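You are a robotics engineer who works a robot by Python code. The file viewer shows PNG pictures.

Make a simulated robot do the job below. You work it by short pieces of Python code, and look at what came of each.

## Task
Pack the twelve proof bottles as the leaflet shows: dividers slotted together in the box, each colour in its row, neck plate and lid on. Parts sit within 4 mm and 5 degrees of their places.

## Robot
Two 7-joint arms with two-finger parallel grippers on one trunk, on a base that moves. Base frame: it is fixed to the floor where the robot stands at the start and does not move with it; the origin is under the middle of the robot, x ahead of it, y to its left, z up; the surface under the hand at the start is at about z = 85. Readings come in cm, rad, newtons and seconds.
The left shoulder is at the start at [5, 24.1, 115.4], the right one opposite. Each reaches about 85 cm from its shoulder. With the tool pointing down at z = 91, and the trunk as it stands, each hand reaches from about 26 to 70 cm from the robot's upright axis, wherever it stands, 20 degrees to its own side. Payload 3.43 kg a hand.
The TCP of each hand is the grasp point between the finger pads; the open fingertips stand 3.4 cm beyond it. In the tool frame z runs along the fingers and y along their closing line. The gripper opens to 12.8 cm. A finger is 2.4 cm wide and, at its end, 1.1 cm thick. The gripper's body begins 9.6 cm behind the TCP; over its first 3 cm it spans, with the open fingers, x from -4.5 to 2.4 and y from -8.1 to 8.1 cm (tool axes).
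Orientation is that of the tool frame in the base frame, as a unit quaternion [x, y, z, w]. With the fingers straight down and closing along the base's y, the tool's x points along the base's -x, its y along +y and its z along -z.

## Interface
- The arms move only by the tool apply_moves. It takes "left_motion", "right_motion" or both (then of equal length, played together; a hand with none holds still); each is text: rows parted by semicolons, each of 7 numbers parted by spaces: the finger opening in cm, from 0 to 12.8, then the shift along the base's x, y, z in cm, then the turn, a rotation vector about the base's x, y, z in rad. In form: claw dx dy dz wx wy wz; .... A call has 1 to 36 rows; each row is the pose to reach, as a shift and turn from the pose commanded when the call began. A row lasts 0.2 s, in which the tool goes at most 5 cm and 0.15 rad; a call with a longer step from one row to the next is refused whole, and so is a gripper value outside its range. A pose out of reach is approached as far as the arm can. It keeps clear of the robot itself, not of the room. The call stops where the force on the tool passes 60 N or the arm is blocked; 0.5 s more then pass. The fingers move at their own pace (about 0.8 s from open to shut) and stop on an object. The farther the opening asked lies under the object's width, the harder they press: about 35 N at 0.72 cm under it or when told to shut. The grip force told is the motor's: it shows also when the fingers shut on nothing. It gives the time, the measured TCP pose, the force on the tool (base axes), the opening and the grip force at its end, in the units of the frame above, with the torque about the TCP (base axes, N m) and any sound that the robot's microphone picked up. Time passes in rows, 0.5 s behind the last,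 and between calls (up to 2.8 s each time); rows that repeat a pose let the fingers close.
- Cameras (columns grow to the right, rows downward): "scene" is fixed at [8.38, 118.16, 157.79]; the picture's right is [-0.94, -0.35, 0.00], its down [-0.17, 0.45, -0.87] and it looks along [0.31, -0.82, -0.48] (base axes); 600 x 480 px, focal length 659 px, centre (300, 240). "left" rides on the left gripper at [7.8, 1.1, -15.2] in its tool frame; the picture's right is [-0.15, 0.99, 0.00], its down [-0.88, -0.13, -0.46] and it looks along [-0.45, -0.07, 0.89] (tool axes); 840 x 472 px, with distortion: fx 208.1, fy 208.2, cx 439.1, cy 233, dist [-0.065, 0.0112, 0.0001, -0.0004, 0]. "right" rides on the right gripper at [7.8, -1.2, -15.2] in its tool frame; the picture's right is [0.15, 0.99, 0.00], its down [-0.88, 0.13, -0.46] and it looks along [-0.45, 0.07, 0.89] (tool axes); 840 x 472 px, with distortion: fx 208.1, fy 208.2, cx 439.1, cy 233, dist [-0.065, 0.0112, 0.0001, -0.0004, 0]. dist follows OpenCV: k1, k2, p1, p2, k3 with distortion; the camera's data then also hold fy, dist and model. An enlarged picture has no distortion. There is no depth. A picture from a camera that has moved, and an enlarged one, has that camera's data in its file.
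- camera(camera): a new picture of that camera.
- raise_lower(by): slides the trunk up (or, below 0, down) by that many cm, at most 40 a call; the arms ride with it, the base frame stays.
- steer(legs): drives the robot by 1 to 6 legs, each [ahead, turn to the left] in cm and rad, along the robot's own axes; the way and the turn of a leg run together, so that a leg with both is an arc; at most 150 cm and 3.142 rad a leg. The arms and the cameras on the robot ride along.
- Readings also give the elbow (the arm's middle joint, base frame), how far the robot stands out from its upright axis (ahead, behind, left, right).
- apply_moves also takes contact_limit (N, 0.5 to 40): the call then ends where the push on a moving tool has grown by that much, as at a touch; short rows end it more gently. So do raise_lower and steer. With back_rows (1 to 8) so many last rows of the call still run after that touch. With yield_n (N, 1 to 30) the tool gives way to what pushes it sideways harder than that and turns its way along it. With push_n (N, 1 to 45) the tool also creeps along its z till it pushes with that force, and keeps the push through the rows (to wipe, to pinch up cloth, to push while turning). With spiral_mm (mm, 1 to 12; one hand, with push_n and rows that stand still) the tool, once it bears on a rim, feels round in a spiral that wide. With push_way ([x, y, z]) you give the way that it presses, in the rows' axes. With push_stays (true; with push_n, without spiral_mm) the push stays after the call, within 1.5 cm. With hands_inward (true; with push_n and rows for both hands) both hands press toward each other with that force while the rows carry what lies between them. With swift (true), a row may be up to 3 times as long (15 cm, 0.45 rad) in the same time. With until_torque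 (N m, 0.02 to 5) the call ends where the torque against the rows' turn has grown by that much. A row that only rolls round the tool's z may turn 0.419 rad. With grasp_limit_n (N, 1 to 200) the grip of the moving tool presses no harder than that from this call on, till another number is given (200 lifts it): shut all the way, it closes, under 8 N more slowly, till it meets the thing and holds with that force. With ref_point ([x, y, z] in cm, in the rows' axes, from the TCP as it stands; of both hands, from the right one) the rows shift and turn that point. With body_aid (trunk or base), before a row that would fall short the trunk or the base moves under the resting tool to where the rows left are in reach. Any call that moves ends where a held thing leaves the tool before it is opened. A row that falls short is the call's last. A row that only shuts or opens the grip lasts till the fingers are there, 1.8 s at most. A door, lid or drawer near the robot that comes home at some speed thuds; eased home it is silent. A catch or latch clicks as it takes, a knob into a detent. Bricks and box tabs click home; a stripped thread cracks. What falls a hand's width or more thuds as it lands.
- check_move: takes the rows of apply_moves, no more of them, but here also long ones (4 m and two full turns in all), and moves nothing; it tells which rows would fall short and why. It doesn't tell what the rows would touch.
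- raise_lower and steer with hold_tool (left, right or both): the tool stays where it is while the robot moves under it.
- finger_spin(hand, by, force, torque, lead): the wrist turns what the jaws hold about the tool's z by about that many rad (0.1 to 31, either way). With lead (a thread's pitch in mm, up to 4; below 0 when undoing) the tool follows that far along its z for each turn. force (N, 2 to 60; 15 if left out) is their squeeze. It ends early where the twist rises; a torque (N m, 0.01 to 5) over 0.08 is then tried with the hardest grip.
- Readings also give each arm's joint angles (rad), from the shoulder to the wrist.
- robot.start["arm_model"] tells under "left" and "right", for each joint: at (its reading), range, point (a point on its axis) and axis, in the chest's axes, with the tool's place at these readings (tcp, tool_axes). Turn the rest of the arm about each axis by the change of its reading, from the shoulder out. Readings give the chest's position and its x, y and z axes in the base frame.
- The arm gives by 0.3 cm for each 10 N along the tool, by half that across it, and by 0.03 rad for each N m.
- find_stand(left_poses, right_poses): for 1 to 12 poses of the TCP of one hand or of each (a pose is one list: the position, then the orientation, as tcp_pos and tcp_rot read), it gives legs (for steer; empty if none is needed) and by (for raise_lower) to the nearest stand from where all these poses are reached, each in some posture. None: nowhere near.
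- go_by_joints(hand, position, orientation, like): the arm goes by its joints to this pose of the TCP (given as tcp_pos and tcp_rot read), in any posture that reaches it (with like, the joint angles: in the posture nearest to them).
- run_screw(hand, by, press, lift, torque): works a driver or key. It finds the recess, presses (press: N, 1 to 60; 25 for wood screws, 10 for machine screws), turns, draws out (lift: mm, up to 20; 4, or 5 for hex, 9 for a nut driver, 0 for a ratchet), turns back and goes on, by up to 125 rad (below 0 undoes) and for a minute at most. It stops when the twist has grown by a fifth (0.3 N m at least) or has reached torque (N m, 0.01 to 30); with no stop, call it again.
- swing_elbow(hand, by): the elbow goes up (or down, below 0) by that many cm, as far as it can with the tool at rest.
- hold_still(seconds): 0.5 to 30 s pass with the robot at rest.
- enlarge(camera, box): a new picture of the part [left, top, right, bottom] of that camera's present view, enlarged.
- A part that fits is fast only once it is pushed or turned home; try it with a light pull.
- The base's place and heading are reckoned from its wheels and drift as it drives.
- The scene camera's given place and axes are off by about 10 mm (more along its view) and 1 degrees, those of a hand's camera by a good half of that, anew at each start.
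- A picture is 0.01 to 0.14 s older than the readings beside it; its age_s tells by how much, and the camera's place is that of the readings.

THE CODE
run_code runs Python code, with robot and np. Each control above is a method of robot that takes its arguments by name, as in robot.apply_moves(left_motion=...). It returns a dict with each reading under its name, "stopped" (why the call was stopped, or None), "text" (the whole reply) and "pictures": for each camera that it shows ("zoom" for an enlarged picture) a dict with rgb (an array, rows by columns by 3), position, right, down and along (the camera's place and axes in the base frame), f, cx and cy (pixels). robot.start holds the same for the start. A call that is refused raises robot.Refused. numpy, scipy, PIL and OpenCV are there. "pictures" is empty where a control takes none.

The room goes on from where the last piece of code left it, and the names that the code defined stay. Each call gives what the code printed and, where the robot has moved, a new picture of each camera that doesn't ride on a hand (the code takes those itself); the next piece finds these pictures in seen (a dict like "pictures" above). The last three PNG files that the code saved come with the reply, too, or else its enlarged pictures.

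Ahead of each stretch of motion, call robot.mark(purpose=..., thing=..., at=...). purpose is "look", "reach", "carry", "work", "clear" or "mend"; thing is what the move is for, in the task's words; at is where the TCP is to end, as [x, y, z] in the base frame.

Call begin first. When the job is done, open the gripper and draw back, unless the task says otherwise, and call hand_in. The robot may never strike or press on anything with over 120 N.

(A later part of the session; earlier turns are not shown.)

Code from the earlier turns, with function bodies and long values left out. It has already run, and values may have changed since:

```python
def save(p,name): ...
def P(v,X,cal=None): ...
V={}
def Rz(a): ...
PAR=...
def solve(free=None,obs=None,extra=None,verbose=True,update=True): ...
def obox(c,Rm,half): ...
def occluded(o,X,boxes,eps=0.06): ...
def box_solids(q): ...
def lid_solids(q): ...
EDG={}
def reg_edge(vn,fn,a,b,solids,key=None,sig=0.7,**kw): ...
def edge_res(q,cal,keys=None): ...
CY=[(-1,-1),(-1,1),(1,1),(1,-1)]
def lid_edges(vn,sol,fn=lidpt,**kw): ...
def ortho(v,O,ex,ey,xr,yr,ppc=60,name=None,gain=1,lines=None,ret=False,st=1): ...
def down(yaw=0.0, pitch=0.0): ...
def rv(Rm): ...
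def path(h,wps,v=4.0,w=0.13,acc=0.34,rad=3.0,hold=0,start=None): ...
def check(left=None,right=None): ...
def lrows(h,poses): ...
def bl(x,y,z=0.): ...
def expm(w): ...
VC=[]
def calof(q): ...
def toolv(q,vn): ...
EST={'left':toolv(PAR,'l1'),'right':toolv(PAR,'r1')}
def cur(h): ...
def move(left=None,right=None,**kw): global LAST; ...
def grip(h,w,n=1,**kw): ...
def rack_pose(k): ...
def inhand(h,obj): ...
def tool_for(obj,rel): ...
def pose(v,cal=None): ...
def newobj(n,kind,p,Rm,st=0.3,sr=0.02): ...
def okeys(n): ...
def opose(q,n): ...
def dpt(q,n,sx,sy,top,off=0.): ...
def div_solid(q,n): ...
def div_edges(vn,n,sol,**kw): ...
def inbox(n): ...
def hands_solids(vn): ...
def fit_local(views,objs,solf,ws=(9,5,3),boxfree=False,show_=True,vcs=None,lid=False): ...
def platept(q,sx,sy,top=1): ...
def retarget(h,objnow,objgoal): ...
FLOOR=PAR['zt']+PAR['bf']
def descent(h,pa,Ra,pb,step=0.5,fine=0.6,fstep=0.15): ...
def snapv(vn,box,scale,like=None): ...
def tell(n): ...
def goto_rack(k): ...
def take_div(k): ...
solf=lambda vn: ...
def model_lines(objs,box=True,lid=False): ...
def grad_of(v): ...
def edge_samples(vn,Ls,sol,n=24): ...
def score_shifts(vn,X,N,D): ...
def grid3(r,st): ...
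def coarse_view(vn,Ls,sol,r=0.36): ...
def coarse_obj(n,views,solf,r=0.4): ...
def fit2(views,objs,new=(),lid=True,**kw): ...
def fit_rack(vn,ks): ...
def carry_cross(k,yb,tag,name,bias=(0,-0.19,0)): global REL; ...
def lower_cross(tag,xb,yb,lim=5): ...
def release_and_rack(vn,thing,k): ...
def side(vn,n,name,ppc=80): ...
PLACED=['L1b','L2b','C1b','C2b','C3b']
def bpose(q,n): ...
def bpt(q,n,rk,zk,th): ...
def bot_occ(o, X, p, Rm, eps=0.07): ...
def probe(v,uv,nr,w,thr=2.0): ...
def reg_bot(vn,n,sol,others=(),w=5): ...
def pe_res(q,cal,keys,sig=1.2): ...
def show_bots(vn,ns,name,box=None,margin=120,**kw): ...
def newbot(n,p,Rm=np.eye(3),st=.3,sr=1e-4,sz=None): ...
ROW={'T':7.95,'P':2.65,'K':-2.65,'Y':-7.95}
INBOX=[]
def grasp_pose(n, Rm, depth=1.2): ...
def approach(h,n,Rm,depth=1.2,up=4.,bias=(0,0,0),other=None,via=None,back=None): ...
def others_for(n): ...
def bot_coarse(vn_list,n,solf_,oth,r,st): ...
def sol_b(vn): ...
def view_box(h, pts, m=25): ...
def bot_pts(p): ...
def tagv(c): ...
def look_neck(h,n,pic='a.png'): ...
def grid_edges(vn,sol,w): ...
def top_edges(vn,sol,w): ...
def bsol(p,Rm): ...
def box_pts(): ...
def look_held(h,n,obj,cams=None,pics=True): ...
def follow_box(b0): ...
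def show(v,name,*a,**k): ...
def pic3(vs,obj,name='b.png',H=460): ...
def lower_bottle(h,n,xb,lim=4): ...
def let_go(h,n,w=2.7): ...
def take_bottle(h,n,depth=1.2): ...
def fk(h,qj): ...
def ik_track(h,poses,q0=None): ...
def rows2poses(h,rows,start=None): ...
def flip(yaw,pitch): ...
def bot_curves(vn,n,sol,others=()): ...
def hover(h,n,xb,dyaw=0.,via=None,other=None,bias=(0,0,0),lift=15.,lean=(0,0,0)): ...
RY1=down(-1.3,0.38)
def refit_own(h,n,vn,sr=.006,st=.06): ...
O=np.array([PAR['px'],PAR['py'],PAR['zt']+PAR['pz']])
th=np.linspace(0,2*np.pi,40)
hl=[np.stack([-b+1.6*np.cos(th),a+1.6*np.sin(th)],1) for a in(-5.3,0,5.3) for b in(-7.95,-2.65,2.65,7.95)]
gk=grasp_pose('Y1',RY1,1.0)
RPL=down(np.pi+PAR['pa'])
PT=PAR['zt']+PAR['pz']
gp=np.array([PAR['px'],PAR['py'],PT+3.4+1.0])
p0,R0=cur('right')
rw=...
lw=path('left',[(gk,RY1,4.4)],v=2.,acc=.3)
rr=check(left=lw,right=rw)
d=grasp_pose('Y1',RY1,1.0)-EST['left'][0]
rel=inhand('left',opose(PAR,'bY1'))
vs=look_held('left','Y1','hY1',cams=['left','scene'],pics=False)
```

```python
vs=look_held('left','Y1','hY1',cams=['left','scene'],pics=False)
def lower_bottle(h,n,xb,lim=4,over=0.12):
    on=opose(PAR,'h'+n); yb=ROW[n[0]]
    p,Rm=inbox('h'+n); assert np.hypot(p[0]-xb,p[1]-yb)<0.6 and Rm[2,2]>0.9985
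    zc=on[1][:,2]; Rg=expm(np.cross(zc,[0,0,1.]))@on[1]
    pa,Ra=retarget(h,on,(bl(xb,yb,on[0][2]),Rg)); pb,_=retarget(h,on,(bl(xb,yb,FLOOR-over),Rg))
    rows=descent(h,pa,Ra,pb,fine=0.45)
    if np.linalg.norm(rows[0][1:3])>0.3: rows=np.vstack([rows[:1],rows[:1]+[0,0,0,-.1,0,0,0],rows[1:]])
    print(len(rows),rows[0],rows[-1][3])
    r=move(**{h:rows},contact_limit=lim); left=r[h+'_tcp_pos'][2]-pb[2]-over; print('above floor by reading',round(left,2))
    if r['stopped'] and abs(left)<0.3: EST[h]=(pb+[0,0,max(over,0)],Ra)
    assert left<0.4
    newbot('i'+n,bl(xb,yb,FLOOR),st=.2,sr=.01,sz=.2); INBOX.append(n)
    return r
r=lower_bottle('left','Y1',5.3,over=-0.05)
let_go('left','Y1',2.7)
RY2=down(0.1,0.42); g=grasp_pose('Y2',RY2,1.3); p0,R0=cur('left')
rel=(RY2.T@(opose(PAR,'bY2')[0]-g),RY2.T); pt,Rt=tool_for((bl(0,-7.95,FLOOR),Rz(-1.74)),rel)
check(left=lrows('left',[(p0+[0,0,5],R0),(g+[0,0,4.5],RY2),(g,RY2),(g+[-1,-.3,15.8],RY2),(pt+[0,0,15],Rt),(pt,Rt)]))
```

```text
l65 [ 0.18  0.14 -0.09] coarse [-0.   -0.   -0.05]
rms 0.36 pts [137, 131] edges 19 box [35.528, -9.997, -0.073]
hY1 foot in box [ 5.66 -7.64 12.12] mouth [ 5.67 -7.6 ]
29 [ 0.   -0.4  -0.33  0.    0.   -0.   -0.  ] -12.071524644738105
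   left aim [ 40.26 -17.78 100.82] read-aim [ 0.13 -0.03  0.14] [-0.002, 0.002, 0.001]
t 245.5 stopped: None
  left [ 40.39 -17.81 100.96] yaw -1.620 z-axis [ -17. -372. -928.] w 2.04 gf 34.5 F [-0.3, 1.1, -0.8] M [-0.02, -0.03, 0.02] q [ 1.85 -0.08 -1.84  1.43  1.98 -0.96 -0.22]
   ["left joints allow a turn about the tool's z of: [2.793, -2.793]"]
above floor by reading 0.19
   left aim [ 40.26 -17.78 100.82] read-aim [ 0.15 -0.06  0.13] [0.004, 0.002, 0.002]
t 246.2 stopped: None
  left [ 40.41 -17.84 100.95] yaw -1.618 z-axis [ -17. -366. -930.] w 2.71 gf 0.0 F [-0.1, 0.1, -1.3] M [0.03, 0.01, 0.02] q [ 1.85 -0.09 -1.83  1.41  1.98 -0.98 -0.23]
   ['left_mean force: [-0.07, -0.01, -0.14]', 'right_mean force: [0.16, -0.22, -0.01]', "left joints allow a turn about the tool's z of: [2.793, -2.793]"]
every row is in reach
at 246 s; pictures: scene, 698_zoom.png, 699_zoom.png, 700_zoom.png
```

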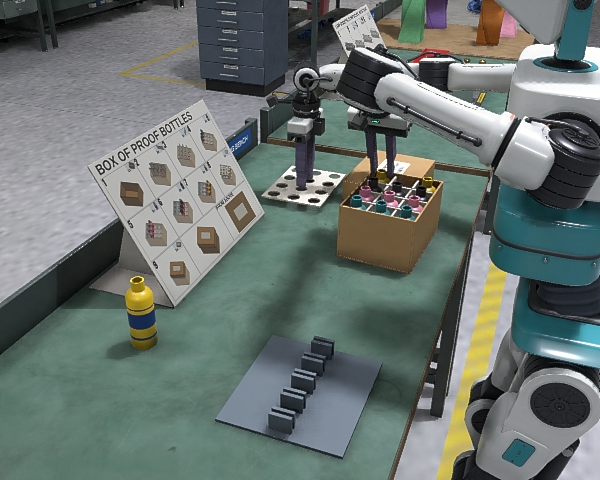

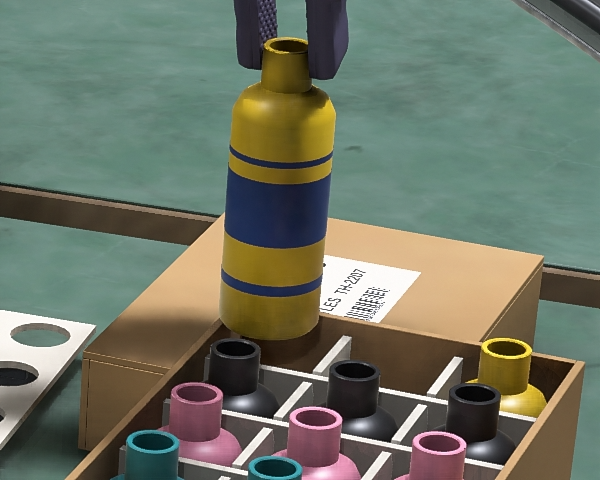

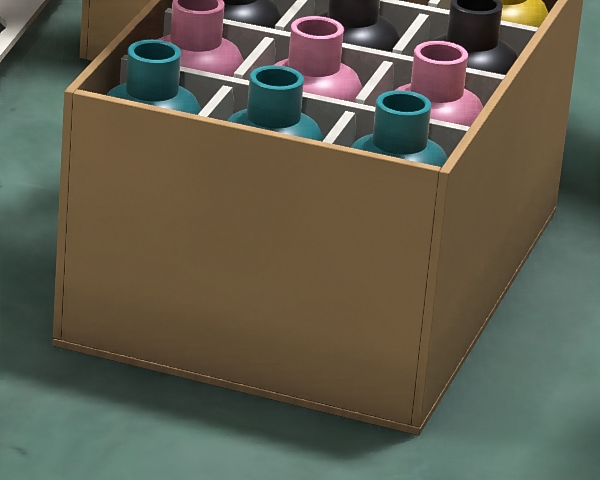

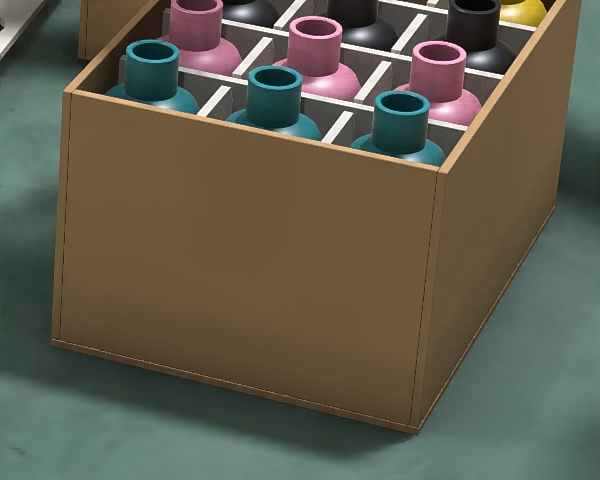

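```python
r=approach('left','Y2',RY2,depth=1.3,up=5.)
look_neck('left','Y2','a.png'); d=grasp_pose('Y2',RY2,1.3)-EST['left'][0]; print(d); assert np.abs(d).max()<.4
take_bottle('left','Y2',1.3)
r=hover('left','Y2',0.,dyaw=-1.74,bias=np.array([-.08,-.1,.05]),lean=np.array([-1.,-.3,0]))
vs=look_held('left','Y2','hY2',cams=['left','scene'],pics=False); pic3(vs,'hY2',H=600)
```

```text
left aim [ 65.38  40.66 100.01] read-aim [ 0.02 -0.11  0.05] [0.004, 0.005, 0.005]
t 251.0 stopped: None
  left [ 65.4   40.55 100.06] yaw 0.105 z-axis [ 401.   46. -915.] w 4.32 gf 0.1 F [0.2, -0.1, 0.2] M [0.01, 0.02, 0.02] q [ 1.9   0.8  -2.15  1.16  1.74 -0.97  0.43]
   ["left joints allow a turn about the tool's z of: [3.316, -2.618]"]
rms 0.49 n 172
l67_0=-0.001(0.001)  l67_1=0.000(0.002)  l67_2=-0.000(0.002)  l67_3=-0.087(0.028)  l67_4=-0.146(0.009)  l67_5=0.067(0.026)
tool [ 65.18  40.51 100.01] aim [ 65.38  40.66 100.01] [0.0036, 0.0036, 0.0037]
a.png origin (72, 103) scale 1.3158
[ 0.19  0.15 -0.  ]
   left aim [ 65.39  40.65 100.01] read-aim [0.28 0.08 0.11] [0.001, 0.001, -0.0]
t 252.0 stopped: None
  left [ 65.67  40.73 100.12] yaw 0.103 z-axis [ 401.   46. -915.] w 2.04 gf 34.7 F [0.6, 0.1, 0.0] M [-0.02, 0.0, 0.03] q [ 1.89  0.79 -2.15  1.14  1.75 -0.97  0.42]
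   ["left joints allow a turn about the tool's z of: [3.316, -2.618]"]
in hand [ 5.54 -0.05 14.1 ]
24
every row is in reach
   left aim [ 34.9  -17.38 112.69] read-aim [0.29 0.07 0.01] [-0.0, 0.006, 0.0]
t 257.0 stopped: None
  left [ 35.19 -17.31 112.7 ] yaw -1.636 z-axis [ -28. -405. -914.] w 2.04 gf 34.9 F [-0.4, 0.6, 0.0] M [0.03, 0.01, -0.03] q [ 2.03  0.   -1.63  1.56  2.08 -1.11 -0.11]
   ["left joints allow a turn about the tool's z of: [2.967, -3.491]"]
l68 [0.05 0.14 0.09] coarse [ 0.15  0.15 -0.05]
rms 0.33 pts [107, 133] edges 18 box [35.531, -10.002, -0.072]
hY2 foot in box [ 0.02 -7.86 12.21] mouth [ 0.07 -7.87]
at 257 s; pictures: scene, a.png, b.png
```

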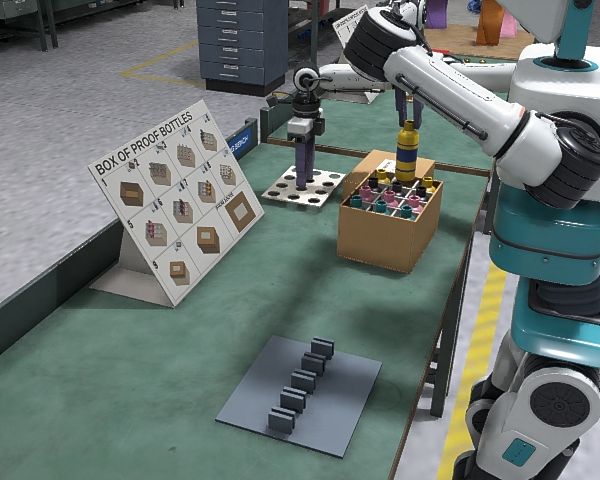

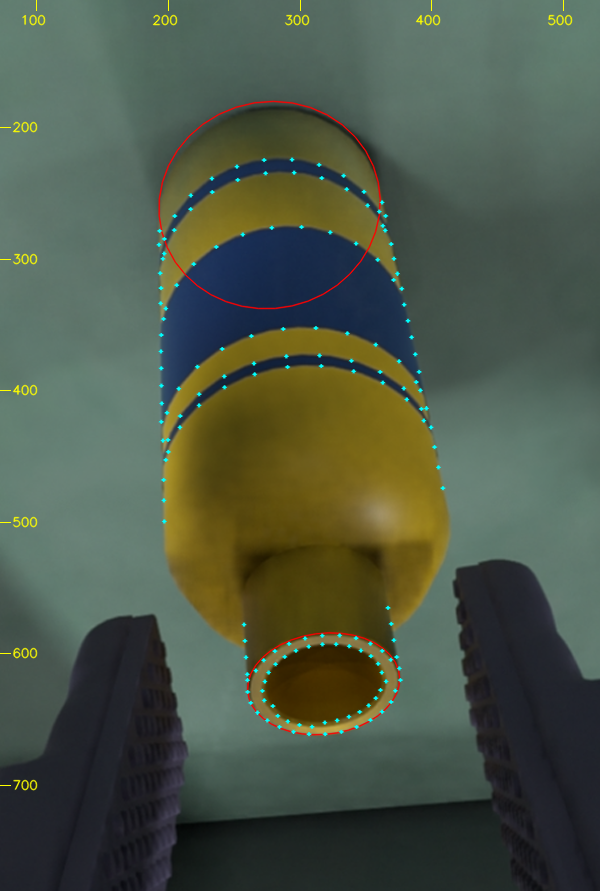

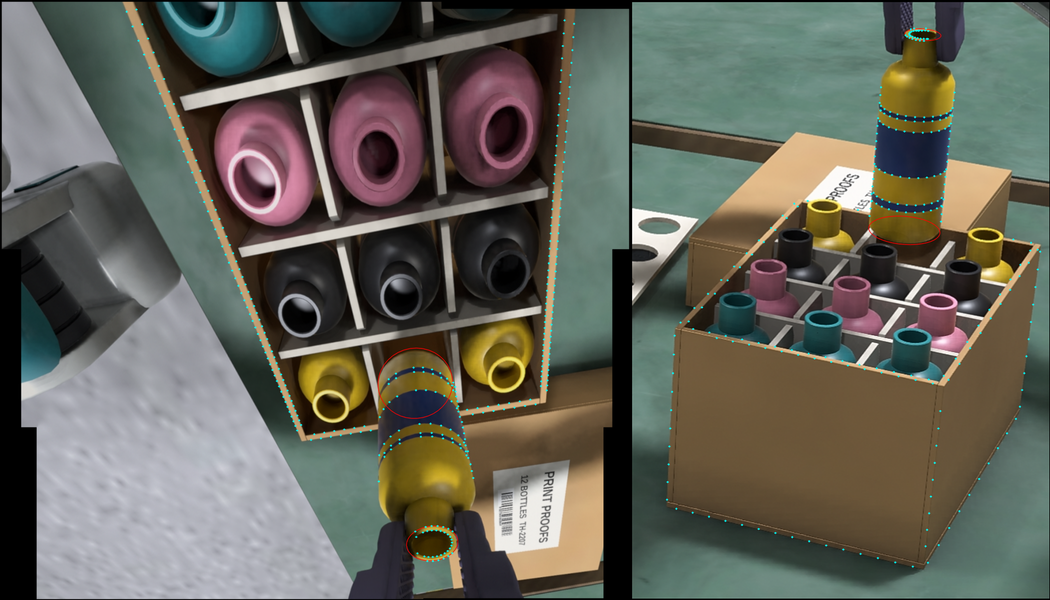

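```python
r=lower_bottle('left','Y2',0.)
let_go('left','Y2',3.2)
p0,R0=cur('left'); tg=np.array([51,14,112.])
robot.mark(purpose='clear',thing='yellow bottle',at=list(map(float,tg)))
r=move(left=path('left',[(p0+[0,0,5],R0,None,2.5),(tg,down(-.85),8.)],v=3.8,w=.13))
vl=snapv(tagv('left'),view_box('left',box_pts()+[bl(0,0,100)],8),5); vsn=snapv(tagv('scene'),[330,150,450,275],5)
so=sum([bsol(*o) for o in others_for('')],[])
print(coarse_view(vl,model_lines(PLACED),sol_b(vl)+so))
for w in (6,4,3):
    for vn in (vl,vsn):
        grid_edges(vn,sol_b(vn)+so,w)
        for n in INBOX: reg_bot(vn,'i'+n,sol_b(vn),others_for(n),w+1)
    keys=[k for k in EDG if k[0] in (vl,vsn)]; pk=[(vn,'i'+n) for vn in (vl,vsn) for n in INBOX]; b0=np.array([PAR['bx'],PAR['by'],PAR['ba']])
    solve(okeys(vl)+['bx','by','ba'],obs=[],extra=[lambda q,cal:edge_res(q,cal,keys)],verbose=w==3); follow_box(b0)
    for n in INBOX: solve([f'i{n}_{i}' for i in(3,4,5)],obs=[],extra=[lambda q,cal:pe_res(q,cal,[(vl,'i'+n),(vsn,'i'+n)],1.5)],verbose=False)
for n in INBOX: print(n,inbox('i'+n)[0]-[0,0,FLOOR])
EST['left']=toolv(PAR,vl)
show_bots(vl,['i'+n for n in INBOX],'a.png',maxw=1000); show(V[vsn],'b.png',maxw=800)
```

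```text
28 [ 0.   -0.08 -0.08 -0.   -0.   -0.    0.  ] -12.33461889417319
   left aim [ 34.98 -17.29 100.42] read-aim [ 0.1  -0.28 -0.01] [0.001, 0.007, 0.001]
t 262.8 stopped: None
  left [ 35.08 -17.57 100.41] yaw -1.634 z-axis [ -29. -403. -915.] w 2.04 gf 34.5 F [-0.1, -0.9, 0.2] M [0.01, -0.02, 0.0] q [ 1.87 -0.04 -1.83  1.65  1.88 -0.87 -0.04]
   ["left joints allow a turn about the tool's z of: [2.967, -3.142]"]
above floor by reading -0.13
   left aim [ 34.98 -17.29 100.42] read-aim [ 0.11 -0.29 -0.  ] [0.003, 0.001, -0.006]
t 263.6 stopped: None
  left [ 35.09 -17.58 100.42] yaw -1.641 z-axis [ -27. -402. -915.] w 3.23 gf 0.1 F [0.0, -0.5, -0.9] M [0.0, 0.04, -0.01] q [ 1.87 -0.04 -1.83  1.64  1.88 -0.88 -0.05]
   ['left_mean force: [-0.05, 0.09, 0.16]', 'right_mean force: [0.31, -0.32, 0.18]', "left joints allow a turn about the tool's z of: [2.967, -3.142]"]
   left aim [ 51.  14. 112.] read-aim [ 0.   -0.19  0.12] [0.001, -0.003, 0.003]
t 267.1 stopped: None
  left [ 51.    13.81 112.12] yaw -0.847 z-axis [    3.     1. -1000.] w 8.32 gf 0.0 F [-0.2, 0.2, -0.2] M [0.01, 0.02, 0.05] q [ 2.14  0.43 -1.98  1.4   2.1  -1.52  0.  ]
   ["left joints allow a turn about the tool's z of: [2.967, -3.316]"]
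[-0.04  0.    0.14]
rms 0.59 n 52
l70_0=-0.000(0.001)  l70_1=0.001(0.001)  l70_2=-0.000(0.001)  l70_3=-0.002(0.040)  l70_4=0.009(0.038)  l70_5=0.118(0.048)  bx=35.530(0.010)  by=-10.001(0.023)  ba=-0.073(0.001)
T1 [-5.32  7.92 -0.04]
T2 [-0.01  8.   -0.04]
T3 [ 5.32  7.92 -0.05]
P1 [-5.32  2.74 -0.04]
P2 [ 5.34  2.63 -0.05]
P3 [ 0.03  2.71 -0.04]
K2 [ 5.44 -2.6  -0.09]
K3 [ 0.05 -2.7  -0.06]
K1 [-5.27 -2.71 -0.06]
Y3 [-5.18 -7.94 -0.04]
Y1 [ 5.38 -7.82 -0.08]
Y2 [ 0.05 -7.97 -0.06]
a.png origin (28, 132) scale 1.1779
b.png origin (0, 0) scale 1.3333
at 267 s; pictures: scene, a.png, b.png
```

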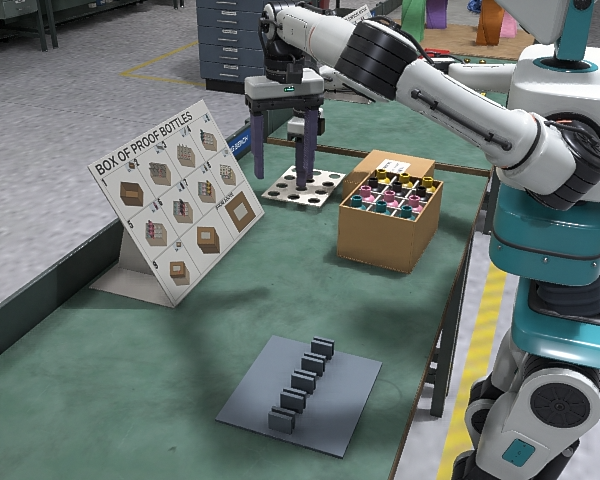

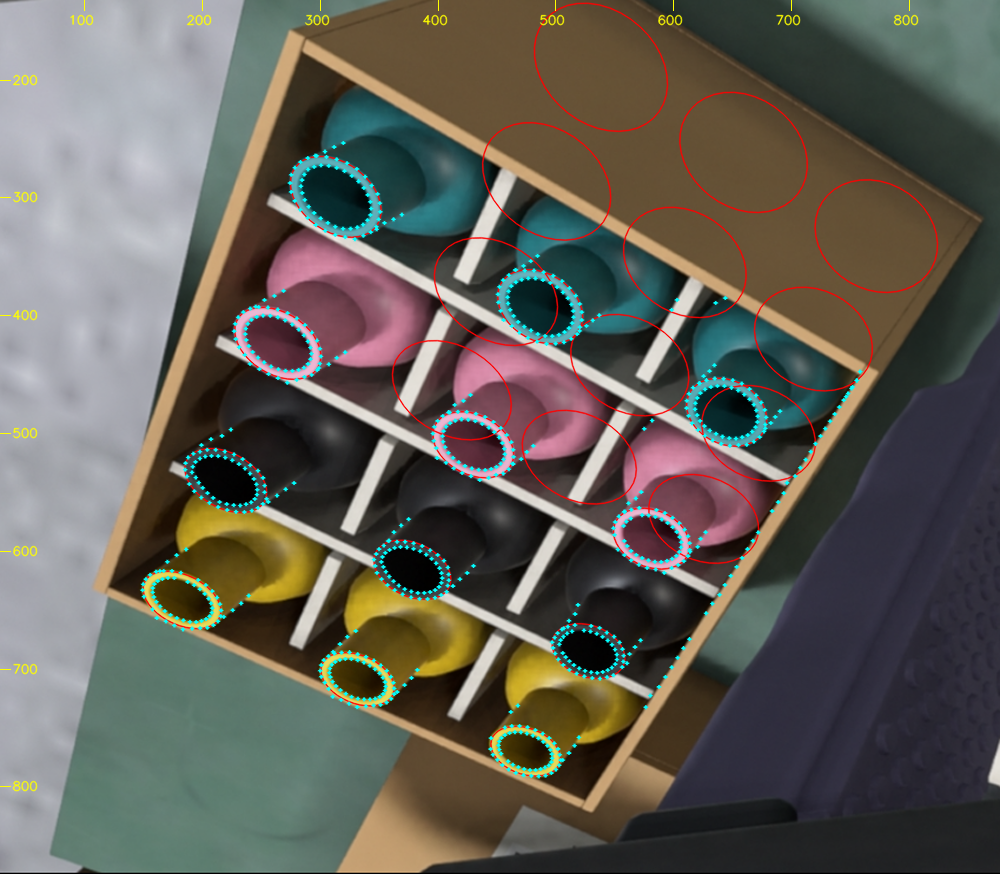

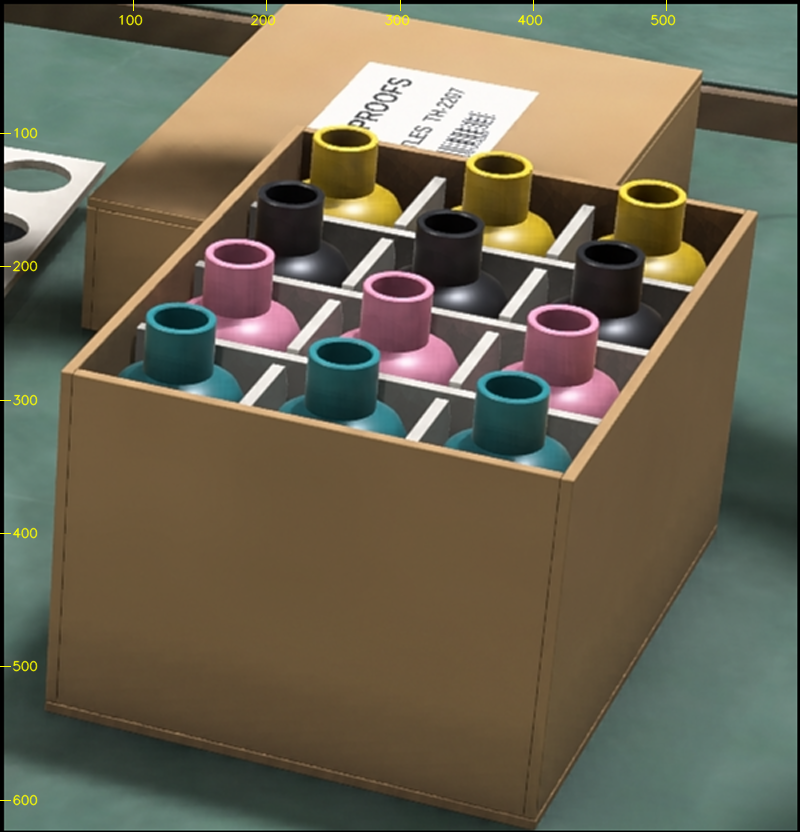

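```python
PAR.update(pL=20.58,pW=15.27,pR=1.57)
HOLES=[(a,b) for a in(-5.3,0,5.3) for b in(-7.95,-2.65,2.65,7.95)]
def ppt(q,n,sx,sy,top=1):
    p,Rm=opose(q,n); return p+Rm@np.array([sx*q['pW']/2,sy*q['pL']/2,-(1-top)*q['pt']])
def hpt(q,n,c,th):
    p,Rm=opose(q,n); return p+np.stack([c[0]+q['pR']*np.cos(th),c[1]+q['pR']*np.sin(th),0*th],1)@Rm.T
PH={}
def plate_reg(vn,n,sol,w):
    v=V[vn]; o,_=pose(v); L=[]
    for i in range(4): reg_edge(vn,ppt,(n,)+CY[i],(n,)+CY[(i+1)%4],sol,w=w,step=20)
    th=np.arange(0,2*np.pi,np.pi/8)
    for c in HOLES:
        X=hpt(PAR,n,c,th); ok=~occluded(o,X,sol)
        if ok.sum()<3: continue
        uv=P(v,X); t=P(v,hpt(PAR,n,c,th+.01))-uv; t/=np.linalg.norm(t,axis=1,keepdims=True); nr=np.stack([-t[:,1],t[:,0]],1)
        e=probe(v,uv,nr,w); ok&=np.isfinite(e)
        if ok.sum()>=3: L.append((c,th[ok],(uv+np.nan_to_num(e)[:,None]*nr)[ok],nr[ok]))
    PH[(vn,n)]=L
def ph_res(q,cal,keys,sig=2.):
    return np.concatenate([np.zeros(0)]+[((P(V[vn],hpt(q,n,c,th),cal)-uv)*nr).sum(1)/sig for vn,n in keys for c,th,uv,nr in PH[(vn,n)]])
def plate_lines(n):
    th=np.linspace(0,2*np.pi,13); Ls=[(ppt(PAR,n,*CY[i]),ppt(PAR,n,*CY[(i+1)%4])) for i in range(4)]
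    return Ls
def show_plate(vn,n,name,**kw):
    th=np.linspace(0,2*np.pi,40); pts=[x[2] for x in PH[(vn,n)]]+[EDG[k][6] for k in EDG if k[0]==vn]
    show(V[vn],name,lines=[hpt(PAR,n,c,th) for c in HOLES]+[[ppt(PAR,n,*c) for c in CY+CY[:1]]],pts=np.concatenate(pts),**kw)
newobj('PL','P',[PAR['px'],PAR['py'],PT],Rz(PAR['pa']),st=.1,sr=.004)
vr=snapv(tagv('right'),[325,95,575,290],6); vsn=snapv(tagv('scene'),[255,155,355,215],6)
print(coarse_view(vr,plate_lines('PL'),hands_solids(vr)))
for w in (6,4,3):
    for vn in (vr,vsn,'l2'): plate_reg(vn,'PL',hands_solids(vn)+lid_solids(PAR),w)
    keys=[k for k in EDG if k[1]=='ppt' and k[0] in (vr,vsn,'l2')]
    solve(okeys(vr)+okeys('PL')+['pL','pW','pR'],obs=[],extra=[lambda q,cal:edge_res(q,cal,keys),lambda q,cal:ph_res(q,cal,[(v,'PL') for v in (vr,vsn,'l2')])],verbose=w==3)
T=toolv(PAR,vr); print(T[0],EST['right'][0]); EST['right']=T; print(inhand('right',opose(PAR,'PL')),np.round(rv(T[1]@RPL.T),4).tolist())
show_plate(vr,'PL','a.png',maxw=1300); show(V[vsn],'b.png',maxw=1100)
```

```text
[ 0.    0.09 -0.09]
rms 0.23 n 527
r72_0=0.003(0.001)  r72_1=0.001(0.001)  r72_2=-0.001(0.001)  r72_3=0.016(0.013)  r72_4=0.098(0.016)  r72_5=-0.036(0.015)  PL_0=0.001(0.001)  PL_1=0.001(0.001)  PL_2=-0.001(0.001)  PL_3=-0.003(0.010)  PL_4=0.022(0.013)  PL_5=0.011(0.012)  pL=20.592(0.016)  pW=15.292(0.013)  pR=1.581(0.003)
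[ 62.26 -27.68  91.35] [ 62.17 -27.87  91.22]
(array([-0.08,  0.14,  4.52]), array([[ 1.  ,  0.  , -0.  ],
       [ 0.  , -1.  ,  0.01],
       [-0.  , -0.01, -1.  ]])) [-0.0056, 0.001, 0.0027]
a.png origin (0, 0) scale 0.8105
b.png origin (0, 0) scale 1.8364
at 267 s; pictures: a.png, b.png
```

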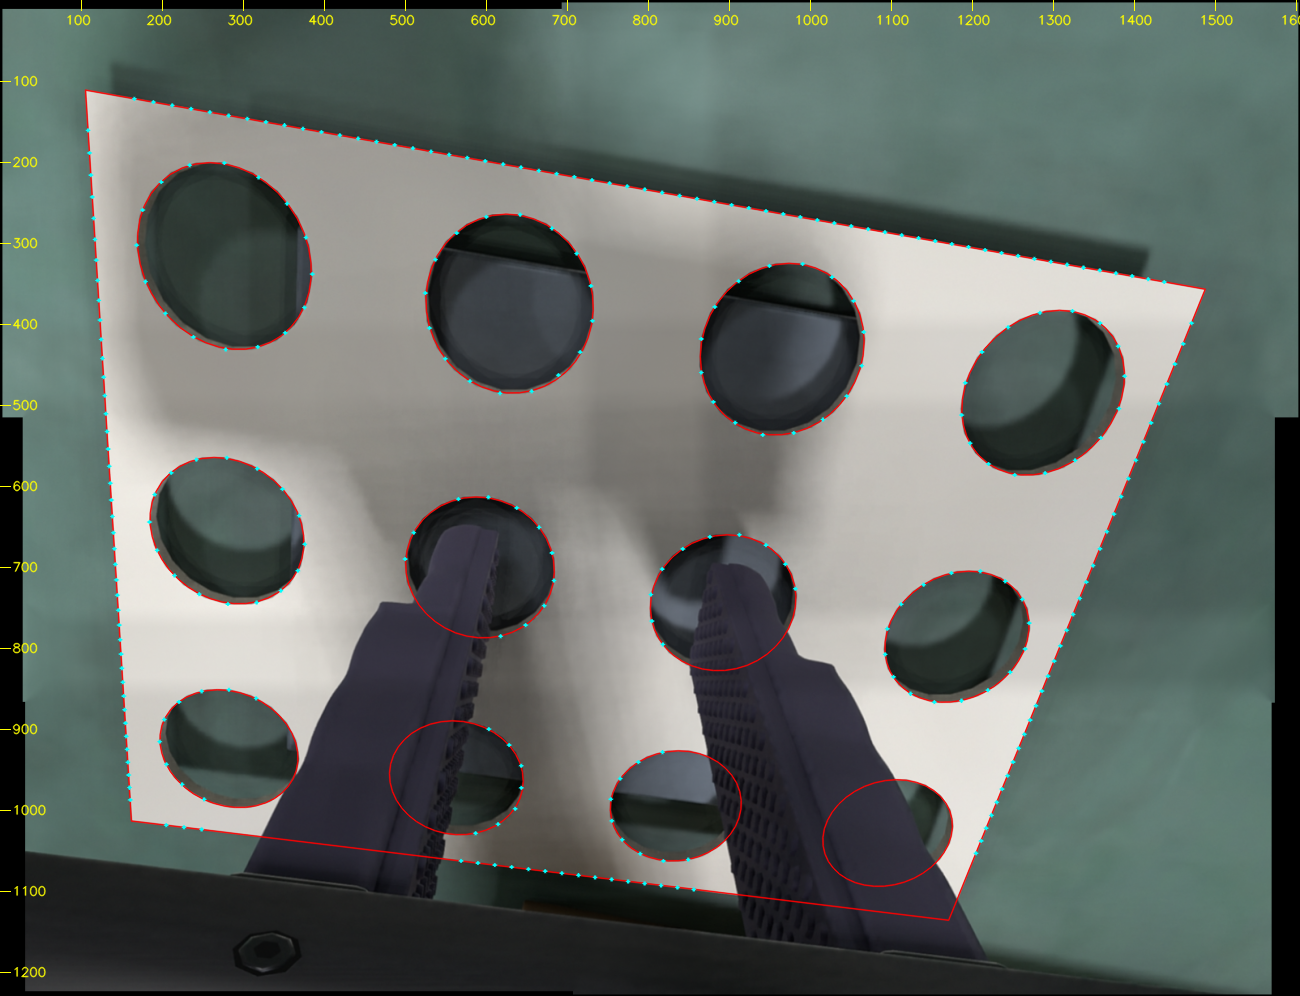

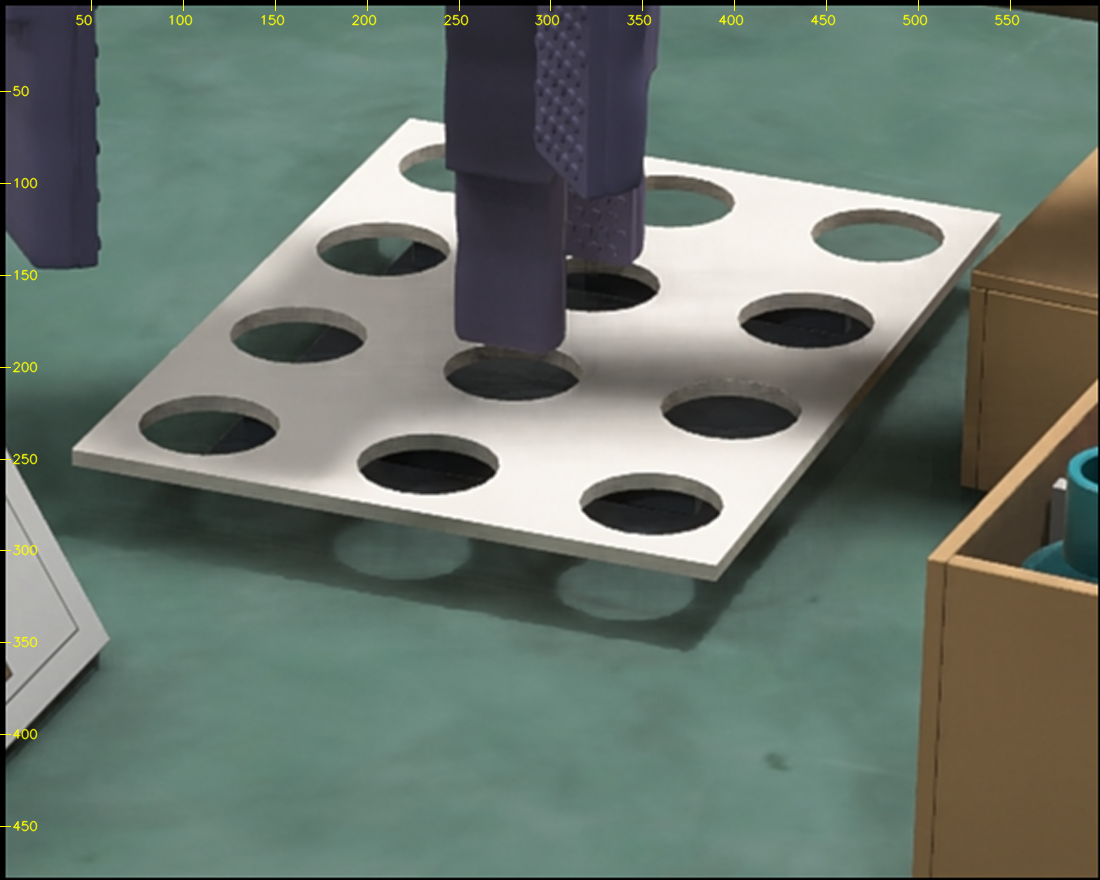

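```python
po,Ro=opose(PAR,'PL'); Rg=Ro@down(np.pi); pa=po+Ro@[0,0,4.4]; pb=po+Ro@[0,0,3.4-0.58]
robot.mark(purpose='reach',thing='neck plate',at=list(map(float,pb)))
rows=descent('right',pa,Rg,pb,step=.35,fine=.3,fstep=.15); print(rows)
r=move(right=rows,contact_limit=3)
assert not r['stopped']
r=move(right=np.array([[0,0,0,0,0,0,0]]*2,float),grasp_limit_n=15)
vr=snapv(tagv('right'),[315,85,585,295],5); vsn=snapv(tagv('scene'),[255,155,355,215],6)
def fit_plate(views,obj,box=False,r=.36):
    so=sum([bsol(*o) for o in others_for('')],[]) if box else []
    ps=lambda:[obox(opose(PAR,obj)[0]-[0,0,.18],opose(PAR,obj)[1],[PAR['pW']/2,PAR['pL']/2,.2])]
    for w in (8,5,3):
        for vn in views:
            plate_reg(vn,obj,hands_solids(vn)+lid_solids(PAR)+box_solids(PAR)+so,w)
            if box: grid_edges(vn,sol_b(vn)+so+ps(),w); lid_edges(vn,sol_b(vn)+so+ps(),w=w)
        keys=[k for k in EDG if k[0] in views]
        solve(sum([okeys(v) for v in views if v in VC],[])+okeys(obj),obs=[],extra=[lambda q,cal:edge_res(q,cal,keys),lambda q,cal:ph_res(q,cal,[(v,obj) for v in views])],verbose=w==3)
print(coarse_view(vr,plate_lines('PL'),hands_solids(vr)))
fit_plate([vr,vsn],'PL'); EST['right']=toolv(PAR,vr); RELP=inhand('right',opose(PAR,'PL')); print(RELP)
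show_plate(vr,'PL','a.png',maxw=1000); show(V[vsn],'b.png',maxw=900)
```

```text
[[ 4.2  -0.08 -0.17 -0.12  0.01 -0.   -0.  ]
 [ 4.2  -0.08 -0.17 -0.44  0.01 -0.   -0.  ]
 [ 4.2  -0.08 -0.17 -0.76  0.01 -0.   -0.  ]
 [ 4.2  -0.08 -0.17 -1.08  0.01 -0.   -0.  ]
 [ 4.2  -0.08 -0.17 -1.4   0.01 -0.   -0.  ]
 [ 4.2  -0.08 -0.17 -1.55  0.01 -0.   -0.  ]
 [ 4.2  -0.08 -0.17 -1.7   0.01 -0.   -0.  ]]
   right aim [ 62.17 -27.85  89.65] read-aim [ 0.02 -0.12 -0.16] [0.001, 0.003, 0.003]
t 269.0 stopped: None
  right [ 62.19 -27.97  89.49] yaw -3.138 z-axis [   -4.     2. -1000.] w 4.23 gf 0.1 F [-0.8, 0.0, -0.2] M [0.01, -0.04, -0.01] q [ 1.35  0.44 -1.35  0.78 -1.79  1.52  0.32]
   ["right joints allow a turn about the tool's z of: [2.618, -3.316]"]
   right aim [ 62.17 -27.85  89.65] read-aim [ 0.02 -0.12 -0.17] [0.001, 0.003, 0.003]
t 270.8 stopped: None
  right [ 62.19 -27.97  89.48] yaw -3.138 z-axis [   -4.     2. -1000.] w 2.01 gf 13.5 F [-0.2, 1.1, -0.3] M [-0.01, -0.03, -0.01] q [ 1.35  0.44 -1.36  0.78 -1.79  1.52  0.32]
   ['left_mean force: [0.16, 0.27, -0.08]', 'right_mean force: [0.11, 0.06, 0.25]', "right joints allow a turn about the tool's z of: [2.618, -3.316]"]
[0.09 0.09 0.  ]
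rms 0.23 n 319
r74_0=0.000(0.001)  r74_1=0.000(0.002)  r74_2=-0.000(0.001)  r74_3=0.125(0.026)  r74_4=0.039(0.062)  r74_5=-0.007(0.032)  PL_0=0.001(0.001)  PL_1=-0.000(0.001)  PL_2=-0.000(0.001)  PL_3=0.014(0.025)  PL_4=-0.043(0.062)  PL_5=0.010(0.031)
(array([0.04, 0.  , 2.79]), array([[ 1.,  0., -0.],
       [ 0., -1., -0.],
       [-0.,  0., -1.]]))
a.png origin (0, 0) scale 0.6882
b.png origin (0, 0) scale 1.5025
at 271 s; pictures: scene, a.png, b.png
```

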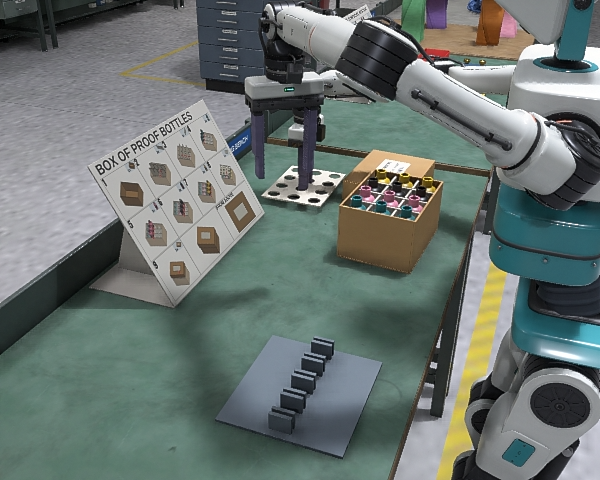

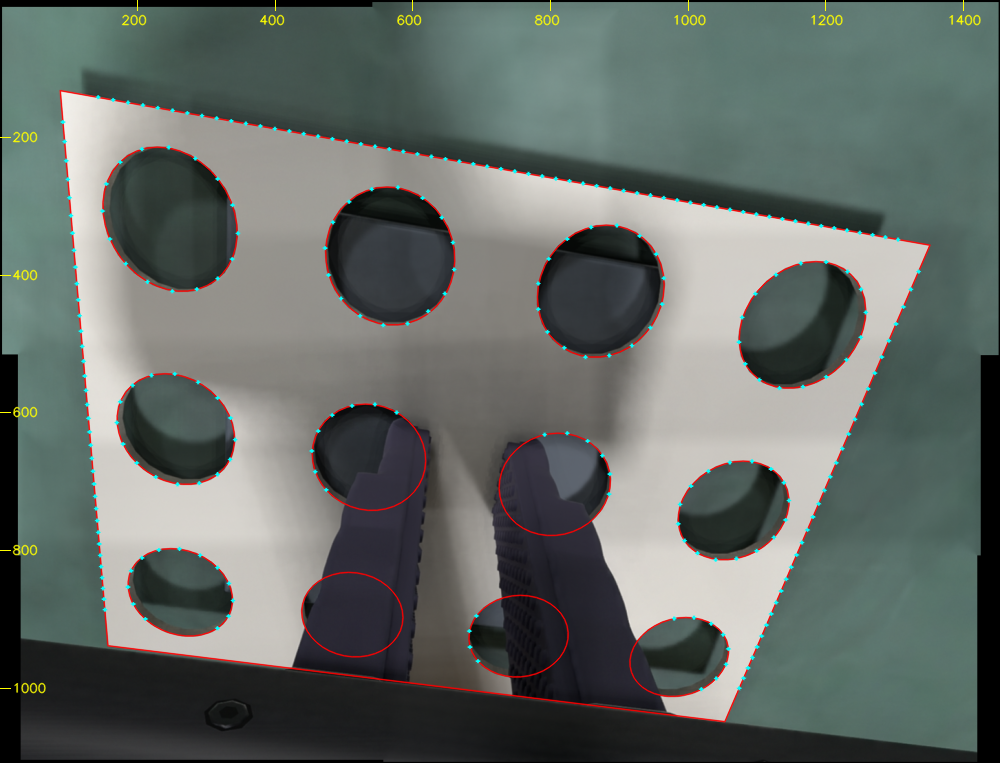

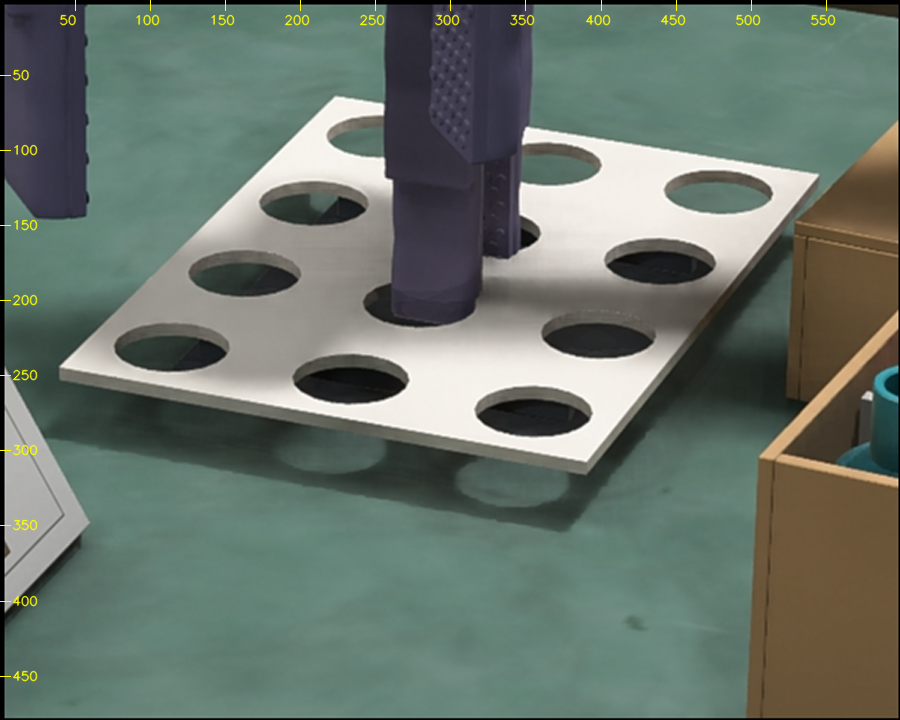

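```python
NECK=FLOOR+PAR['oH']-0.05
ptg,Rtg=tool_for((bl(0,0,NECK+0.61+0.5),Rz(PAR['ba'])),RELP); p0,R0=cur('right')
robot.mark(purpose='carry',thing='neck plate',at=list(map(float,ptg-[0,0,.5])))
r=move(right=path('right',[(p0+[0,0,2.],R0,None)],v=1.,acc=.4))
vr=snapv(tagv('right'),[315,85,585,295],4); vsn=snapv(tagv('scene'),[255,145,355,215],6)
p,Rm=toolv(PAR,vr); newobj('PLh','P',p+Rm@RELP[0],Rm@RELP[1],st=.2,sr=.02)
fit_plate([vr,vsn],'PLh'); print(inhand('right',opose(PAR,'PLh')),np.round(rv(opose(PAR,'PLh')[1]),4).tolist())
show(V[vsn],'b.png',maxw=900)
```

```text
right aim [ 62.16 -27.92  91.62] read-aim [-0.12  0.04 -0.13] [-0.0, 0.001, -0.001]
t 271.9 stopped: None
  right [ 62.04 -27.88  91.49] yaw -3.138 z-axis [   -4.     2. -1000.] w 2.01 gf 12.9 F [0.2, 0.2, 0.8] M [0.0, 0.03, 0.0] q [ 1.38  0.46 -1.35  0.81 -1.78  1.55  0.33]
   ["right joints allow a turn about the tool's z of: [2.618, -3.316]"]
rms 0.2 n 322
r76_0=0.000(0.001)  r76_1=-0.000(0.002)  r76_2=-0.000(0.001)  r76_3=0.057(0.031)  r76_4=-0.035(0.077)  r76_5=0.066(0.038)  PLh_0=0.001(0.001)  PLh_1=-0.000(0.001)  PLh_2=0.000(0.001)  PLh_3=0.058(0.030)  PLh_4=-0.034(0.078)  PLh_5=0.071(0.037)
(array([0.06, 0.02, 2.83]), array([[ 1.,  0., -0.],
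       [ 0., -1., -0.],
       [-0.,  0., -1.]])) [0.0002, 0.0002, 0.0021]
b.png origin (0, 0) scale 1.5025
at 272 s; pictures: scene, b.png
```

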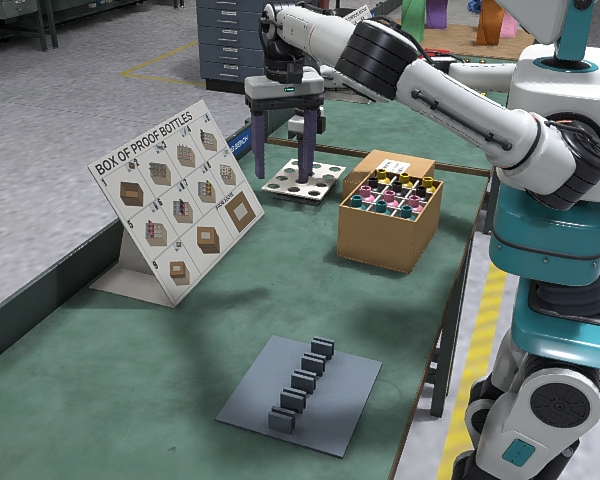

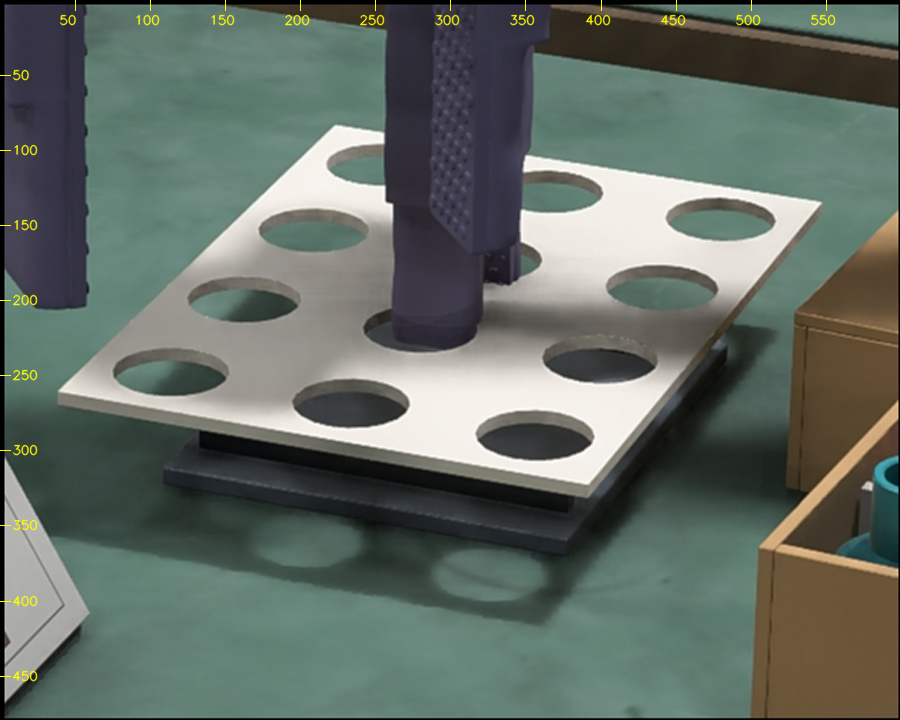

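```python
RELP=inhand('right',opose(PAR,'PLh')); EST['right']=toolv(PAR,vr); RELP=inhand('right',opose(PAR,'PLh'))
ptg,Rtg=tool_for((bl(0,0,NECK+0.6+0.5),Rz(PAR['ba'])),RELP); p0,R0=cur('right')
rows=path('right',[(np.r_[p0[:2],ptg[2]+2.5],R0,None,3.),(ptg+[0,0,2.2],Rtg,None,1.8),(ptg,Rtg,None)],v=3.,acc=.25,hold=1)
rr=check(right=rows); assert 'every row' in rr['text']
r=move(right=rows)
vr=snapv(tagv('right'),[305,75,595,300],5); vl=snapv(tagv('left'),view_box('left',box_pts()+[bl(0,0,100)],14),5); vsn=snapv(tagv('scene'),[330,150,450,275],6)
p,Rm=toolv(PAR,vr); newobj('PLh','P',p+Rm@RELP[0],Rm@RELP[1],st=.2,sr=.02)
so=sum([bsol(*o) for o in others_for('')],[]); psol=[obox(opose(PAR,'PLh')[0]-[0,0,.18],opose(PAR,'PLh')[1],[PAR['pW']/2,PAR['pL']/2,.2])]
print(coarse_view(vl,model_lines([],lid=True),sol_b(vl)+so+psol))
fit_plate([vr,vl,vsn],'PLh',box=True); p,Rm=inbox('PLh'); print('plate in box',p,np.round(rv(Rm),4).tolist(),inhand('right',opose(PAR,'PLh'))[0])
show_plate(vr,'PLh','a.png',maxw=1200); show_plate(vl,'PLh','b.png',maxw=800); show_plate(vsn,'PLh','c.png',maxw=800)
```

```text
every row is in reach
   right aim [ 35.5  -10.   102.07] read-aim [-0.07  0.03 -0.1 ] [0.002, 0.001, 0.0]
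t 276.0 stopped: None
  right [ 35.43  -9.97 101.97] yaw 3.072 z-axis [   -4.     4. -1000.] w 2.01 gf 12.5 F [-0.1, -0.7, 0.0] M [0.0, 0.0, 0.01] q [ 1.53  0.58 -1.39  2.1  -1.52  1.72  1.59]
   ["right joints allow a turn about the tool's z of: [1.396, -4.538]"]
[-0.04  0.05  0.09]
rms 0.29 n 547
r78_0=0.001(0.001)  r78_1=-0.001(0.001)  r78_2=-0.000(0.001)  r78_3=-0.030(0.008)  r78_4=0.074(0.021)  r78_5=0.029(0.014)  l79_0=0.000(0.001)  l79_1=0.001(0.001)  l79_2=0.001(0.001)  l79_3=-0.031(0.027)  l79_4=0.044(0.026)  l79_5=0.104(0.039)  PLh_0=0.002(0.001)  PLh_1=0.002(0.001)  PLh_2=0.002(0.001)  PLh_3=-0.019(0.006)  PLh_4=0.077(0.018)  PLh_5=-0.246(0.011)
plate in box [-0.04  0.04 99.06] [0.004, 0.0049, 0.0032] [ 0.   -0.04  3.02]
a.png origin (0, 0) scale 0.7605
b.png origin (0, 0) scale 0.8457
c.png origin (0, 0) scale 1.1127
at 276 s; pictures: scene, a.png, b.png, c.png
```

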